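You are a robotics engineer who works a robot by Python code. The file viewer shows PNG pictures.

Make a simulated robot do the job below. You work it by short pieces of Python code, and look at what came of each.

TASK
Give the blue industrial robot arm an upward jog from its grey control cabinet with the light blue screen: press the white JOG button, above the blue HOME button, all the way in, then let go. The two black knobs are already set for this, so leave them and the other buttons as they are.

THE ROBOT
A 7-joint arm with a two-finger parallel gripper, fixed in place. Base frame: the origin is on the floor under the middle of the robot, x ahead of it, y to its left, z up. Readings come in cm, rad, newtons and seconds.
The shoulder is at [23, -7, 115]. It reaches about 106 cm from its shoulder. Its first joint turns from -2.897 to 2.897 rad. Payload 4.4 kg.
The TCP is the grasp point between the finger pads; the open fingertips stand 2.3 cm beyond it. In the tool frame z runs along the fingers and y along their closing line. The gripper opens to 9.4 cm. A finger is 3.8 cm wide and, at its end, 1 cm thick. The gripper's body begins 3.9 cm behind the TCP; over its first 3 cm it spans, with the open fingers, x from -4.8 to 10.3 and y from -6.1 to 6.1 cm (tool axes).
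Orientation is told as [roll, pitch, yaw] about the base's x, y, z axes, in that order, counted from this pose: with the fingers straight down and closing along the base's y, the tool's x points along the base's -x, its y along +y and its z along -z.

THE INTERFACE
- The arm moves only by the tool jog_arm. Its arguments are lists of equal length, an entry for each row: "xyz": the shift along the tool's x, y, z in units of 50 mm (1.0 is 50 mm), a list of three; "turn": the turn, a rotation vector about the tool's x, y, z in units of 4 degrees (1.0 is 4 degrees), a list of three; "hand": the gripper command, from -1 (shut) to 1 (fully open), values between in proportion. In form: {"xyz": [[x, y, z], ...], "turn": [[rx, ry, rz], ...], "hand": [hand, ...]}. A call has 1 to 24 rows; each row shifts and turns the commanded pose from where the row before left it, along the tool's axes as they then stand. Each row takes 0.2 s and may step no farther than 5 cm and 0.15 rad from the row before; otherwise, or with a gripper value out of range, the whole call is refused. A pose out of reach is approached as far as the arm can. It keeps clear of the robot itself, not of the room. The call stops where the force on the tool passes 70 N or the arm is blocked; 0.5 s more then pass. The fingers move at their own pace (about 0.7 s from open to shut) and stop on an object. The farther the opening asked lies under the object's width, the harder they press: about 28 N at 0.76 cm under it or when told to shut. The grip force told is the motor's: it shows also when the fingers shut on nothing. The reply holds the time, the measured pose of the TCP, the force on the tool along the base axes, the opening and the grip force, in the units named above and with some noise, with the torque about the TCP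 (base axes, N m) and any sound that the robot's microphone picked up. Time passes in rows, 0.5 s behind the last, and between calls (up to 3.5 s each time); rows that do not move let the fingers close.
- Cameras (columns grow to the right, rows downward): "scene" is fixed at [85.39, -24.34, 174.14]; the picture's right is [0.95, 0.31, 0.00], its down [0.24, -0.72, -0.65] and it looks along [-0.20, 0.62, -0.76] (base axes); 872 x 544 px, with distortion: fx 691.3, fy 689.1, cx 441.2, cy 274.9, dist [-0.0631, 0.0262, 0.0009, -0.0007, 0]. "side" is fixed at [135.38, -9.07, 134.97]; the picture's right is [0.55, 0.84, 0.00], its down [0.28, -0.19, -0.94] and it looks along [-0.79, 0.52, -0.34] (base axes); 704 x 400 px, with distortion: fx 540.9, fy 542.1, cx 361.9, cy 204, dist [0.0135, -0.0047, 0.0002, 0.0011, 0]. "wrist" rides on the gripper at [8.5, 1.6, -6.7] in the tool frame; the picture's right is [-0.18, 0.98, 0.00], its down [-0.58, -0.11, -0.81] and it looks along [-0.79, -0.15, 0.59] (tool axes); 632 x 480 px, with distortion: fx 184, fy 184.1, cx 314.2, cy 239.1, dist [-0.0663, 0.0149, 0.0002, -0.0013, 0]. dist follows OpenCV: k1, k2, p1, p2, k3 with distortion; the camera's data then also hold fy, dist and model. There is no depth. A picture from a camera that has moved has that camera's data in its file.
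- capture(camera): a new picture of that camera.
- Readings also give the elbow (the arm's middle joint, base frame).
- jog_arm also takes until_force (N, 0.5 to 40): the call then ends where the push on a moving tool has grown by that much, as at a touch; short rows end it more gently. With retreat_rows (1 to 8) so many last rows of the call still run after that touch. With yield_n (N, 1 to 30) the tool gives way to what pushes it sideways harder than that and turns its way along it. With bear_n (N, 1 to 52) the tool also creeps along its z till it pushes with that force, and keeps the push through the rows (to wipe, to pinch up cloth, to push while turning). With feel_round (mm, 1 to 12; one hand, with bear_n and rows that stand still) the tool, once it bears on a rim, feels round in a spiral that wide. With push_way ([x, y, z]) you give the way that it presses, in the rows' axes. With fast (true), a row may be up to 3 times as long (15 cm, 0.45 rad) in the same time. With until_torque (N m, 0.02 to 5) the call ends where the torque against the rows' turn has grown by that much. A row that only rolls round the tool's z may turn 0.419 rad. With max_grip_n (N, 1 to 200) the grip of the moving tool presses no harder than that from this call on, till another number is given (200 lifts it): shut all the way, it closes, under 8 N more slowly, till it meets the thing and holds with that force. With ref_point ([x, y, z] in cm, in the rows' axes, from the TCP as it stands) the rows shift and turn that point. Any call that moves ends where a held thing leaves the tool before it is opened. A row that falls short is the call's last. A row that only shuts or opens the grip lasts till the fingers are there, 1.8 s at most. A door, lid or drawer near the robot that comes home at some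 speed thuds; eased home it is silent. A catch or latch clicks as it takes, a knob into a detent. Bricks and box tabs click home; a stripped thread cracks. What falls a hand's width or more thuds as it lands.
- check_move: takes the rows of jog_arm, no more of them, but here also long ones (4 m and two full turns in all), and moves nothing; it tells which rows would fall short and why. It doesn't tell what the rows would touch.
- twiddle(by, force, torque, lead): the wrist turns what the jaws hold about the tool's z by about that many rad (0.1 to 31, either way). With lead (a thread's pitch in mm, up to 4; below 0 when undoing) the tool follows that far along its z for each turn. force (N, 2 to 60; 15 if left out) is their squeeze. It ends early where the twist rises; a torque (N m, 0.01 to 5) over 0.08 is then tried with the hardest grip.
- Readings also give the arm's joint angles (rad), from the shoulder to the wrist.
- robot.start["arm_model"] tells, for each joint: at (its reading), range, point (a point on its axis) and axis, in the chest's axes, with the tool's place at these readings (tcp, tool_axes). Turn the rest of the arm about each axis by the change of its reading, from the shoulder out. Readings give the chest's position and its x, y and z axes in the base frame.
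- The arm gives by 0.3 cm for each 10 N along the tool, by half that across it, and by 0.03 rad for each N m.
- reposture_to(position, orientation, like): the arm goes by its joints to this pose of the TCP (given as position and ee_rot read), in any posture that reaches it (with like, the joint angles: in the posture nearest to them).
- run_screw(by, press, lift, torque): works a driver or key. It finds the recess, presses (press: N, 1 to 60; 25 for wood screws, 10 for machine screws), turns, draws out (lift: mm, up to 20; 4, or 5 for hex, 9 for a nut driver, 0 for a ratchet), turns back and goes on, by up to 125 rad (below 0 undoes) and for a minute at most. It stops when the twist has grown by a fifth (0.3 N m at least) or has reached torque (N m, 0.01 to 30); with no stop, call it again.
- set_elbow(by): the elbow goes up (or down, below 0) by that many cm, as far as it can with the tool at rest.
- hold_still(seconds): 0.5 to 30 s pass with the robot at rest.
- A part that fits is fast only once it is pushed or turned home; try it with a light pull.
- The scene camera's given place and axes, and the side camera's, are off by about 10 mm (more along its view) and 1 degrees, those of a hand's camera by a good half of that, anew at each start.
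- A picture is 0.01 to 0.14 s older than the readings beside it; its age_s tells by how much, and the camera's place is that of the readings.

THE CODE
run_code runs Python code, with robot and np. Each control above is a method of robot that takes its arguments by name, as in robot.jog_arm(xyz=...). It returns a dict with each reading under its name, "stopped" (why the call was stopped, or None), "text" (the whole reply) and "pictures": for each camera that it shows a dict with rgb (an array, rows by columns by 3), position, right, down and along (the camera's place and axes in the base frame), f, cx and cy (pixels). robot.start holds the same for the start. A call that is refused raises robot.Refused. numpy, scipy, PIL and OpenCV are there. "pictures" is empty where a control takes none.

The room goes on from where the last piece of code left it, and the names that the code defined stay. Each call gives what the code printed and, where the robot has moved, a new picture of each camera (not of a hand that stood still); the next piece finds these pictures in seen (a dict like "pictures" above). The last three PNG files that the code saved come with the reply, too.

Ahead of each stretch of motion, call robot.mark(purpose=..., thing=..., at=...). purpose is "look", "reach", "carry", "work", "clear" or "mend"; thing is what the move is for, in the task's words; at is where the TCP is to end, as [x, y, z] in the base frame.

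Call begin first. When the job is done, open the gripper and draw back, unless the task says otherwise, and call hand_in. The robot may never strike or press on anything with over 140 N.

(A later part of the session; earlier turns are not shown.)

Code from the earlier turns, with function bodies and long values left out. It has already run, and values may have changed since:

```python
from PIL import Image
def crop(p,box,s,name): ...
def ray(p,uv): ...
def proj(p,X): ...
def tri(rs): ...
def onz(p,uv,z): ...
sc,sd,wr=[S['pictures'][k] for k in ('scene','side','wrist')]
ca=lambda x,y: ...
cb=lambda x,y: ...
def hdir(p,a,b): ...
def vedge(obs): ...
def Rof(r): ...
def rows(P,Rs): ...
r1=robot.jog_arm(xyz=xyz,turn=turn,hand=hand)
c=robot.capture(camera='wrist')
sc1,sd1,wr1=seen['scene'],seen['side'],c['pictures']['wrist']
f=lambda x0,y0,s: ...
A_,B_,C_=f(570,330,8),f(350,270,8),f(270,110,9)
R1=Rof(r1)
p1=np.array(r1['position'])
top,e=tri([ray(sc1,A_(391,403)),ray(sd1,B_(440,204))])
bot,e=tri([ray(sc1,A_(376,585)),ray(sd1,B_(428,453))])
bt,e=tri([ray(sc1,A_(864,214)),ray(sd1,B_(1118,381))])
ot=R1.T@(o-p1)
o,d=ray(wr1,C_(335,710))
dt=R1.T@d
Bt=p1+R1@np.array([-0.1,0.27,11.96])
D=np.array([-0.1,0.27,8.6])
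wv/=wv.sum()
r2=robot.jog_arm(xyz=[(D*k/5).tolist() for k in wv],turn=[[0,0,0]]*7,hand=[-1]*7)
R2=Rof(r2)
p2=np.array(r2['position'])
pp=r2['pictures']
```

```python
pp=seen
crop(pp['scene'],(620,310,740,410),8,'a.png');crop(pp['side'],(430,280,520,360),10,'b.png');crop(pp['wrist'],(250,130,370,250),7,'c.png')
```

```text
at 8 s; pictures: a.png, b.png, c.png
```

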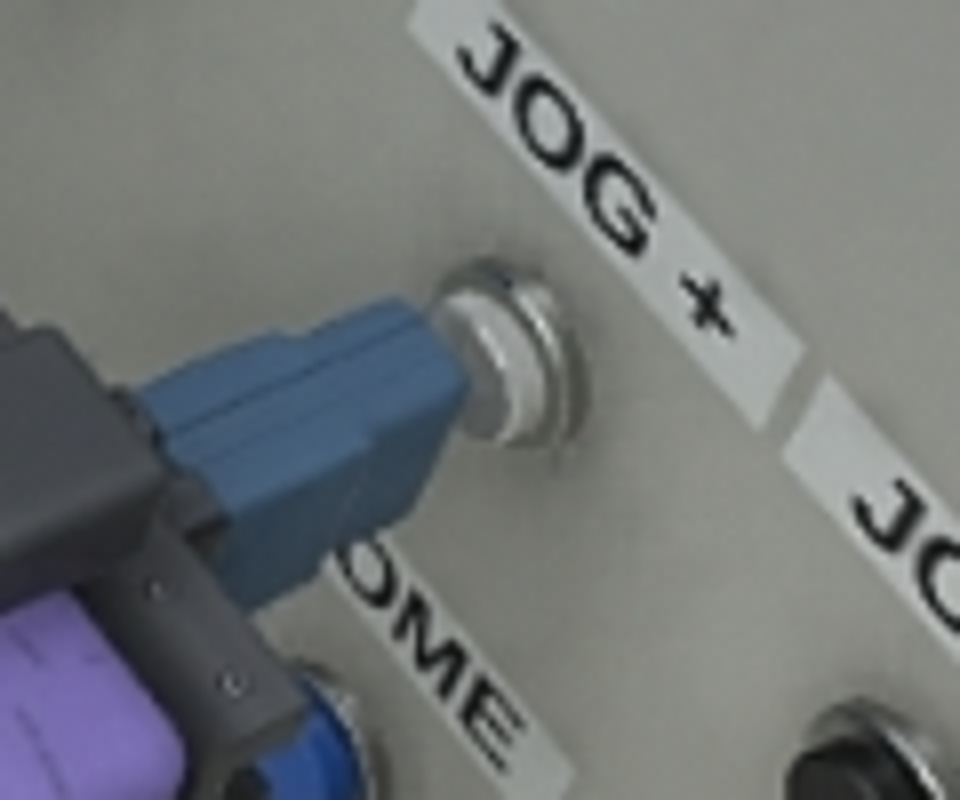

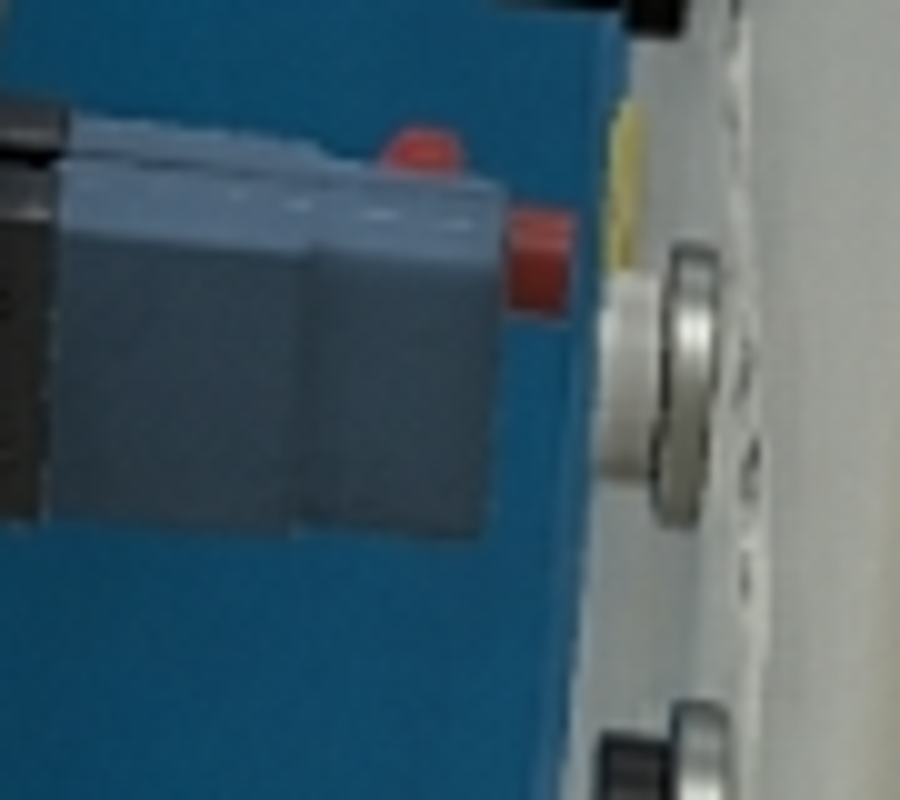

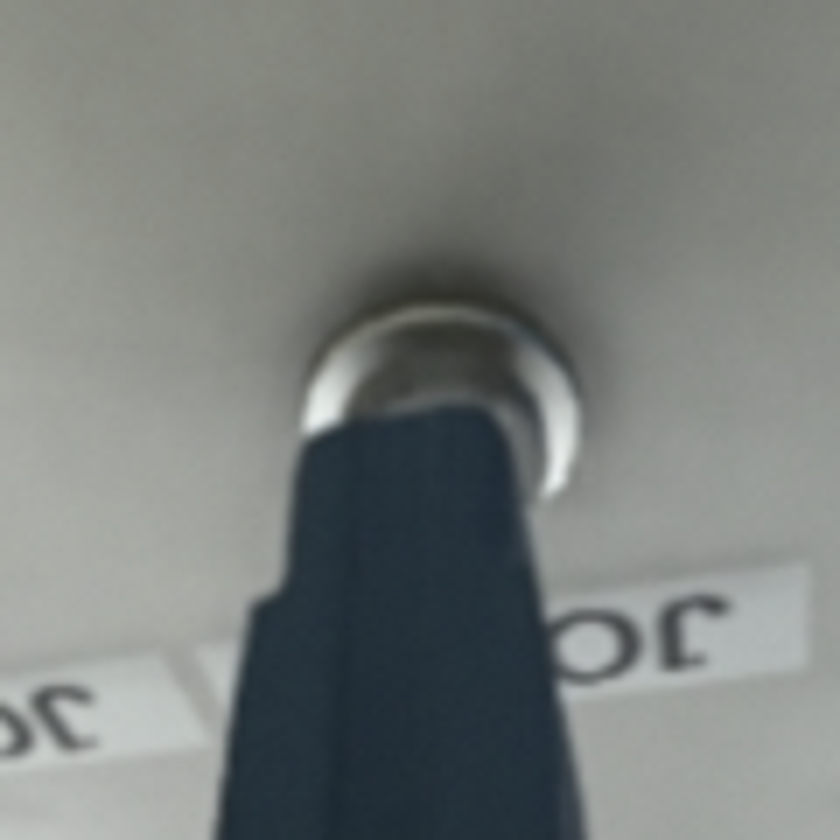

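```python
base=np.array(seen['scene']['rgb'],float)
steps=[0.3]*3+[0.12]*16
robot.mark(purpose="work",thing="white JOG button",at=(p2+R2[:,2]*1.6).tolist())
r3=robot.jog_arm(xyz=[[0,0,k/5] for k in steps],turn=[[0,0,0]]*len(steps),hand=[-1]*len(steps),until_force=18)
print(r3['text']);p3=np.array(r3['position']);adv=R2.T@(p3-p2);print('advance',adv)
a3=robot.capture(camera='scene')['pictures']['scene'];b3=robot.capture(camera='side')['pictures']['side']
crop(a3,(600,0,872,440),2,'a.png');crop(b3,(430,280,520,360),10,'b.png')
chg=(np.abs(np.array(a3['rgb'],float)-base)[95:200,680:780].mean(2)>50).sum();print('changed px',chg)
if r3['stopped'] and adv[2]>1.35 and chg>15:
    back=[0.8,1.6,2.4,2.4,1.8,1.0]
    robot.mark(purpose="clear",thing="white JOG button",at=(p3-R2[:,2]*9.5).tolist())
    r4=robot.jog_arm(xyz=[[0,0,-k/5] for k in [0.8,1.6,2.4,2.8,2.8,2.3,1.5,0.8]],turn=[[0,0,0]]*8,hand=[-1,-1,-1,-1,0,1,1,1]) if robot.mark(purpose="clear",thing="white JOG button",at=(p3-R2[:,2]*14.5).tolist()) or True else None
    print(r4['text'])
```

```text
time_s: 11.2
position: [97.76, 31.01, 102.17]
ee_rot: [2.43, -1.567, -1.665]
ft_force: [-3.6, -1.0, 1.5]
torque: [-0.03, 0.03, 0.03]
grip_width: 0.0
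grip_force: 22.2
joint angles: [-0.686, 1.08, -0.436, 1.578, -0.295, -1.178, 0.515]
elbow: [57.31, 18.96, 133.69]
joints allow a turn about the tool's z of: [5.236, -4.712]
chest position: [23.17, -0.05, 114.87]
chest axes: [[1.0, 0.0001, -0.0014], [-0.0001, 1.0, -0.0003], [0.0014, 0.0003, 1.0]]
heard: click
stopped in row 15: the force on the tool changed by as much as was asked; the commanded pose now lies on the row's line, as far along as the tool got
advance [0.083 0.009 1.669]
changed px 671
time_s: 13.4
position: [86.93, 20.41, 102.18]
ee_rot: [0.638, -1.567, 0.128]
ft_force: [0.4, 0.5, 0.7]
torque: [0.0, 0.01, -0.01]
grip_width: 9.37
grip_force: 0.0
joint angles: [-0.668, 0.955, -0.469, 2.004, -0.356, -1.482, 0.438]
elbow: [55.9, 16.64, 138.68]
joints allow a turn about the tool's z of: [5.061, -3.665]
chest position: [23.17, -0.07, 114.87]
chest axes: [[1.0, 0.0, -0.0015], [0.0, 1.0, -0.0003], [0.0015, 0.0003, 1.0]]
at 13 s; pictures: scene, wrist, side, a.png, b.png
```

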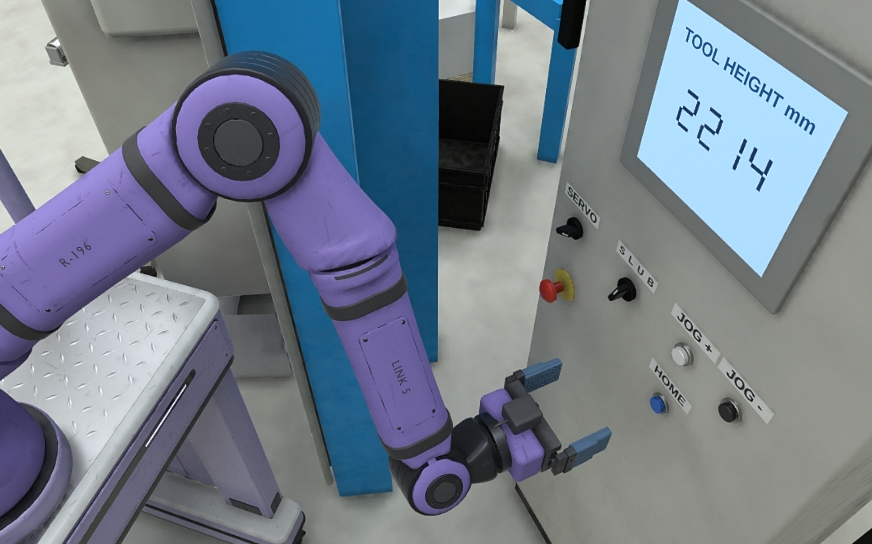

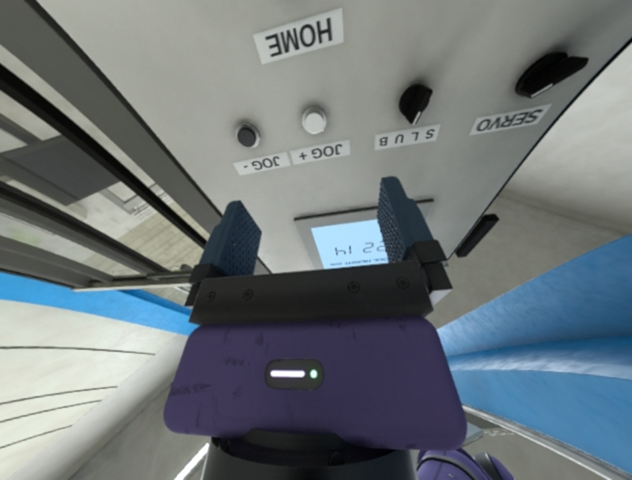

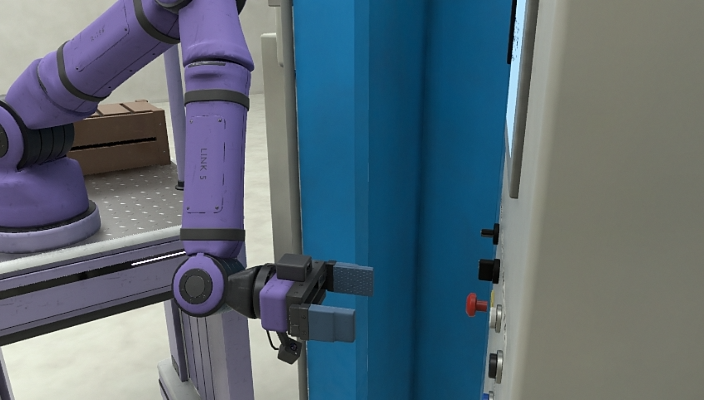

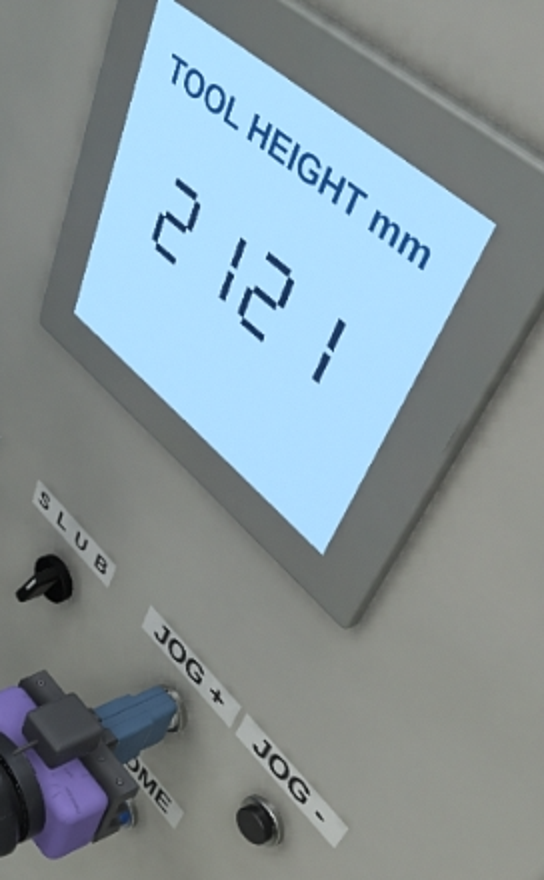

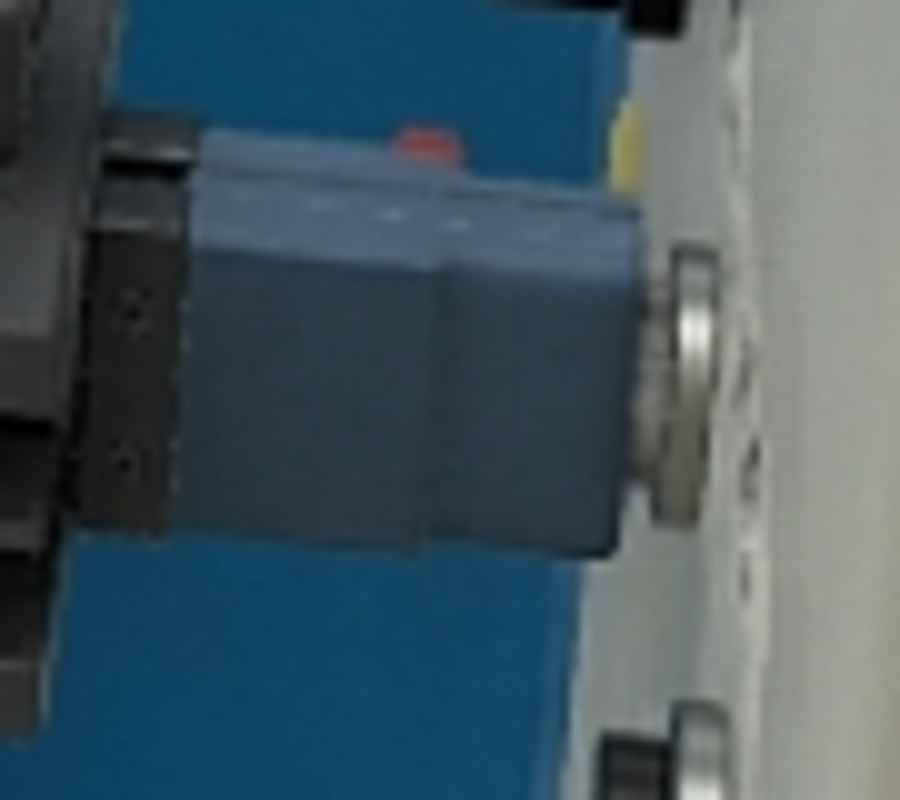

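```python
a5=robot.capture(camera='scene')['pictures']['scene'];b5=robot.capture(camera='side')['pictures']['side']
def pair(p,q,box,s,name):
    x0,y0,x1,y1=box
    im=Image.fromarray(np.hstack([np.array(k['rgb'],np.uint8)[y0:y1,x0:x1] for k in(p,q)]));im.resize((im.width*s,im.height*s),Image.BICUBIC).save(name)
pair(sc,a5,(525,70,800,440),2,'a.png');pair(sd,b5,(455,210,520,400),5,'b.png')
```

```text
at 13 s; pictures: a.png, b.png
```

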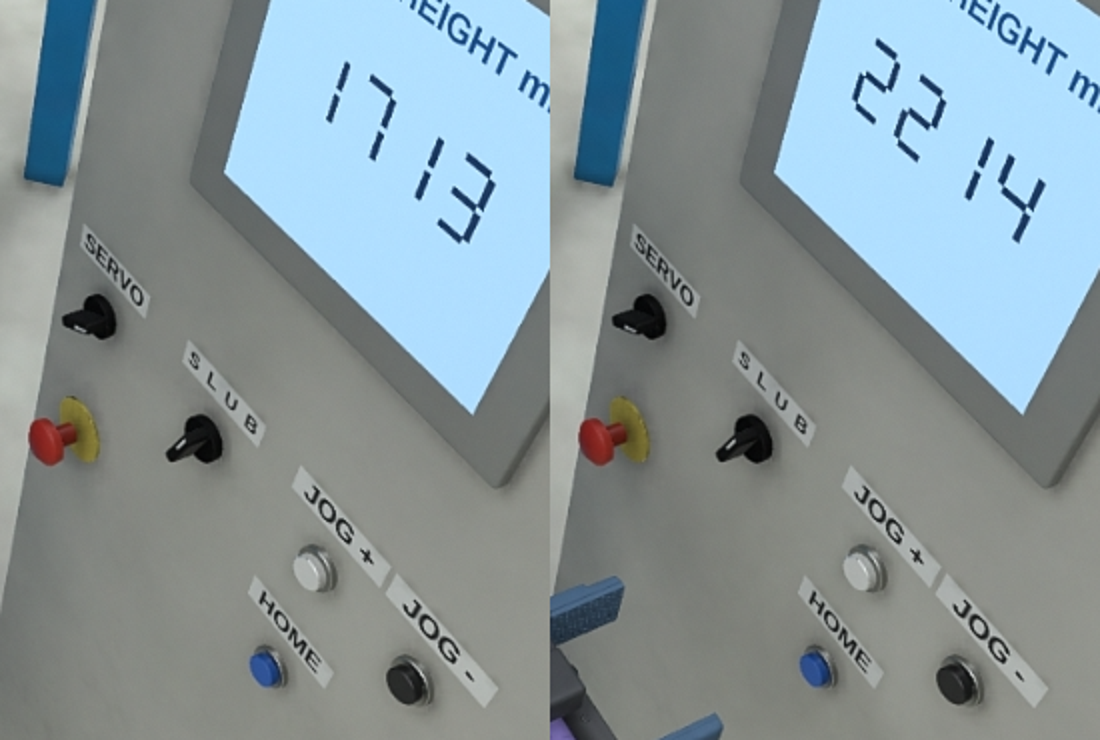

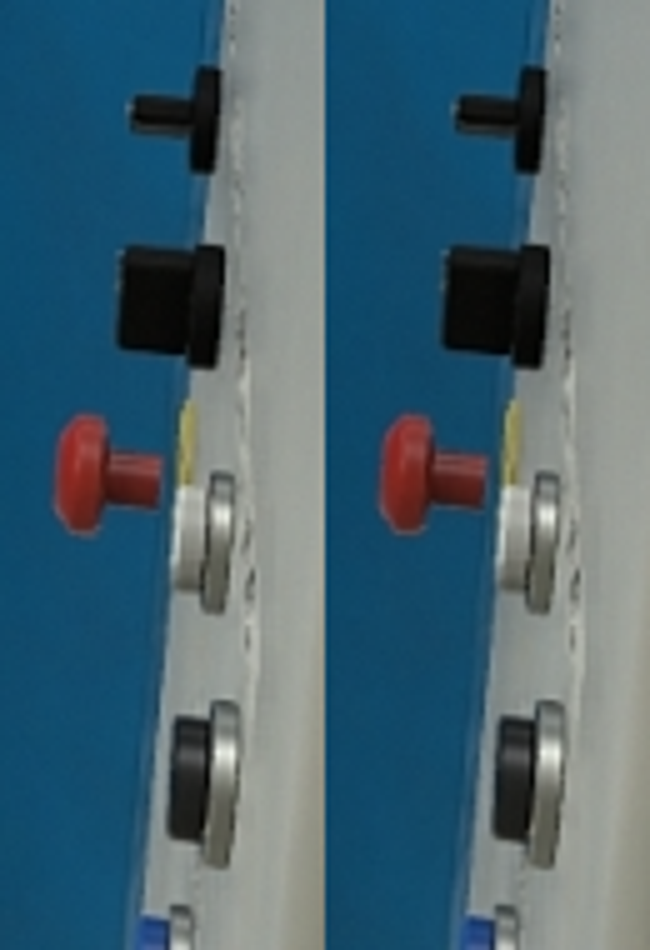

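Request:
hand_in()

```text
Handed in.
```

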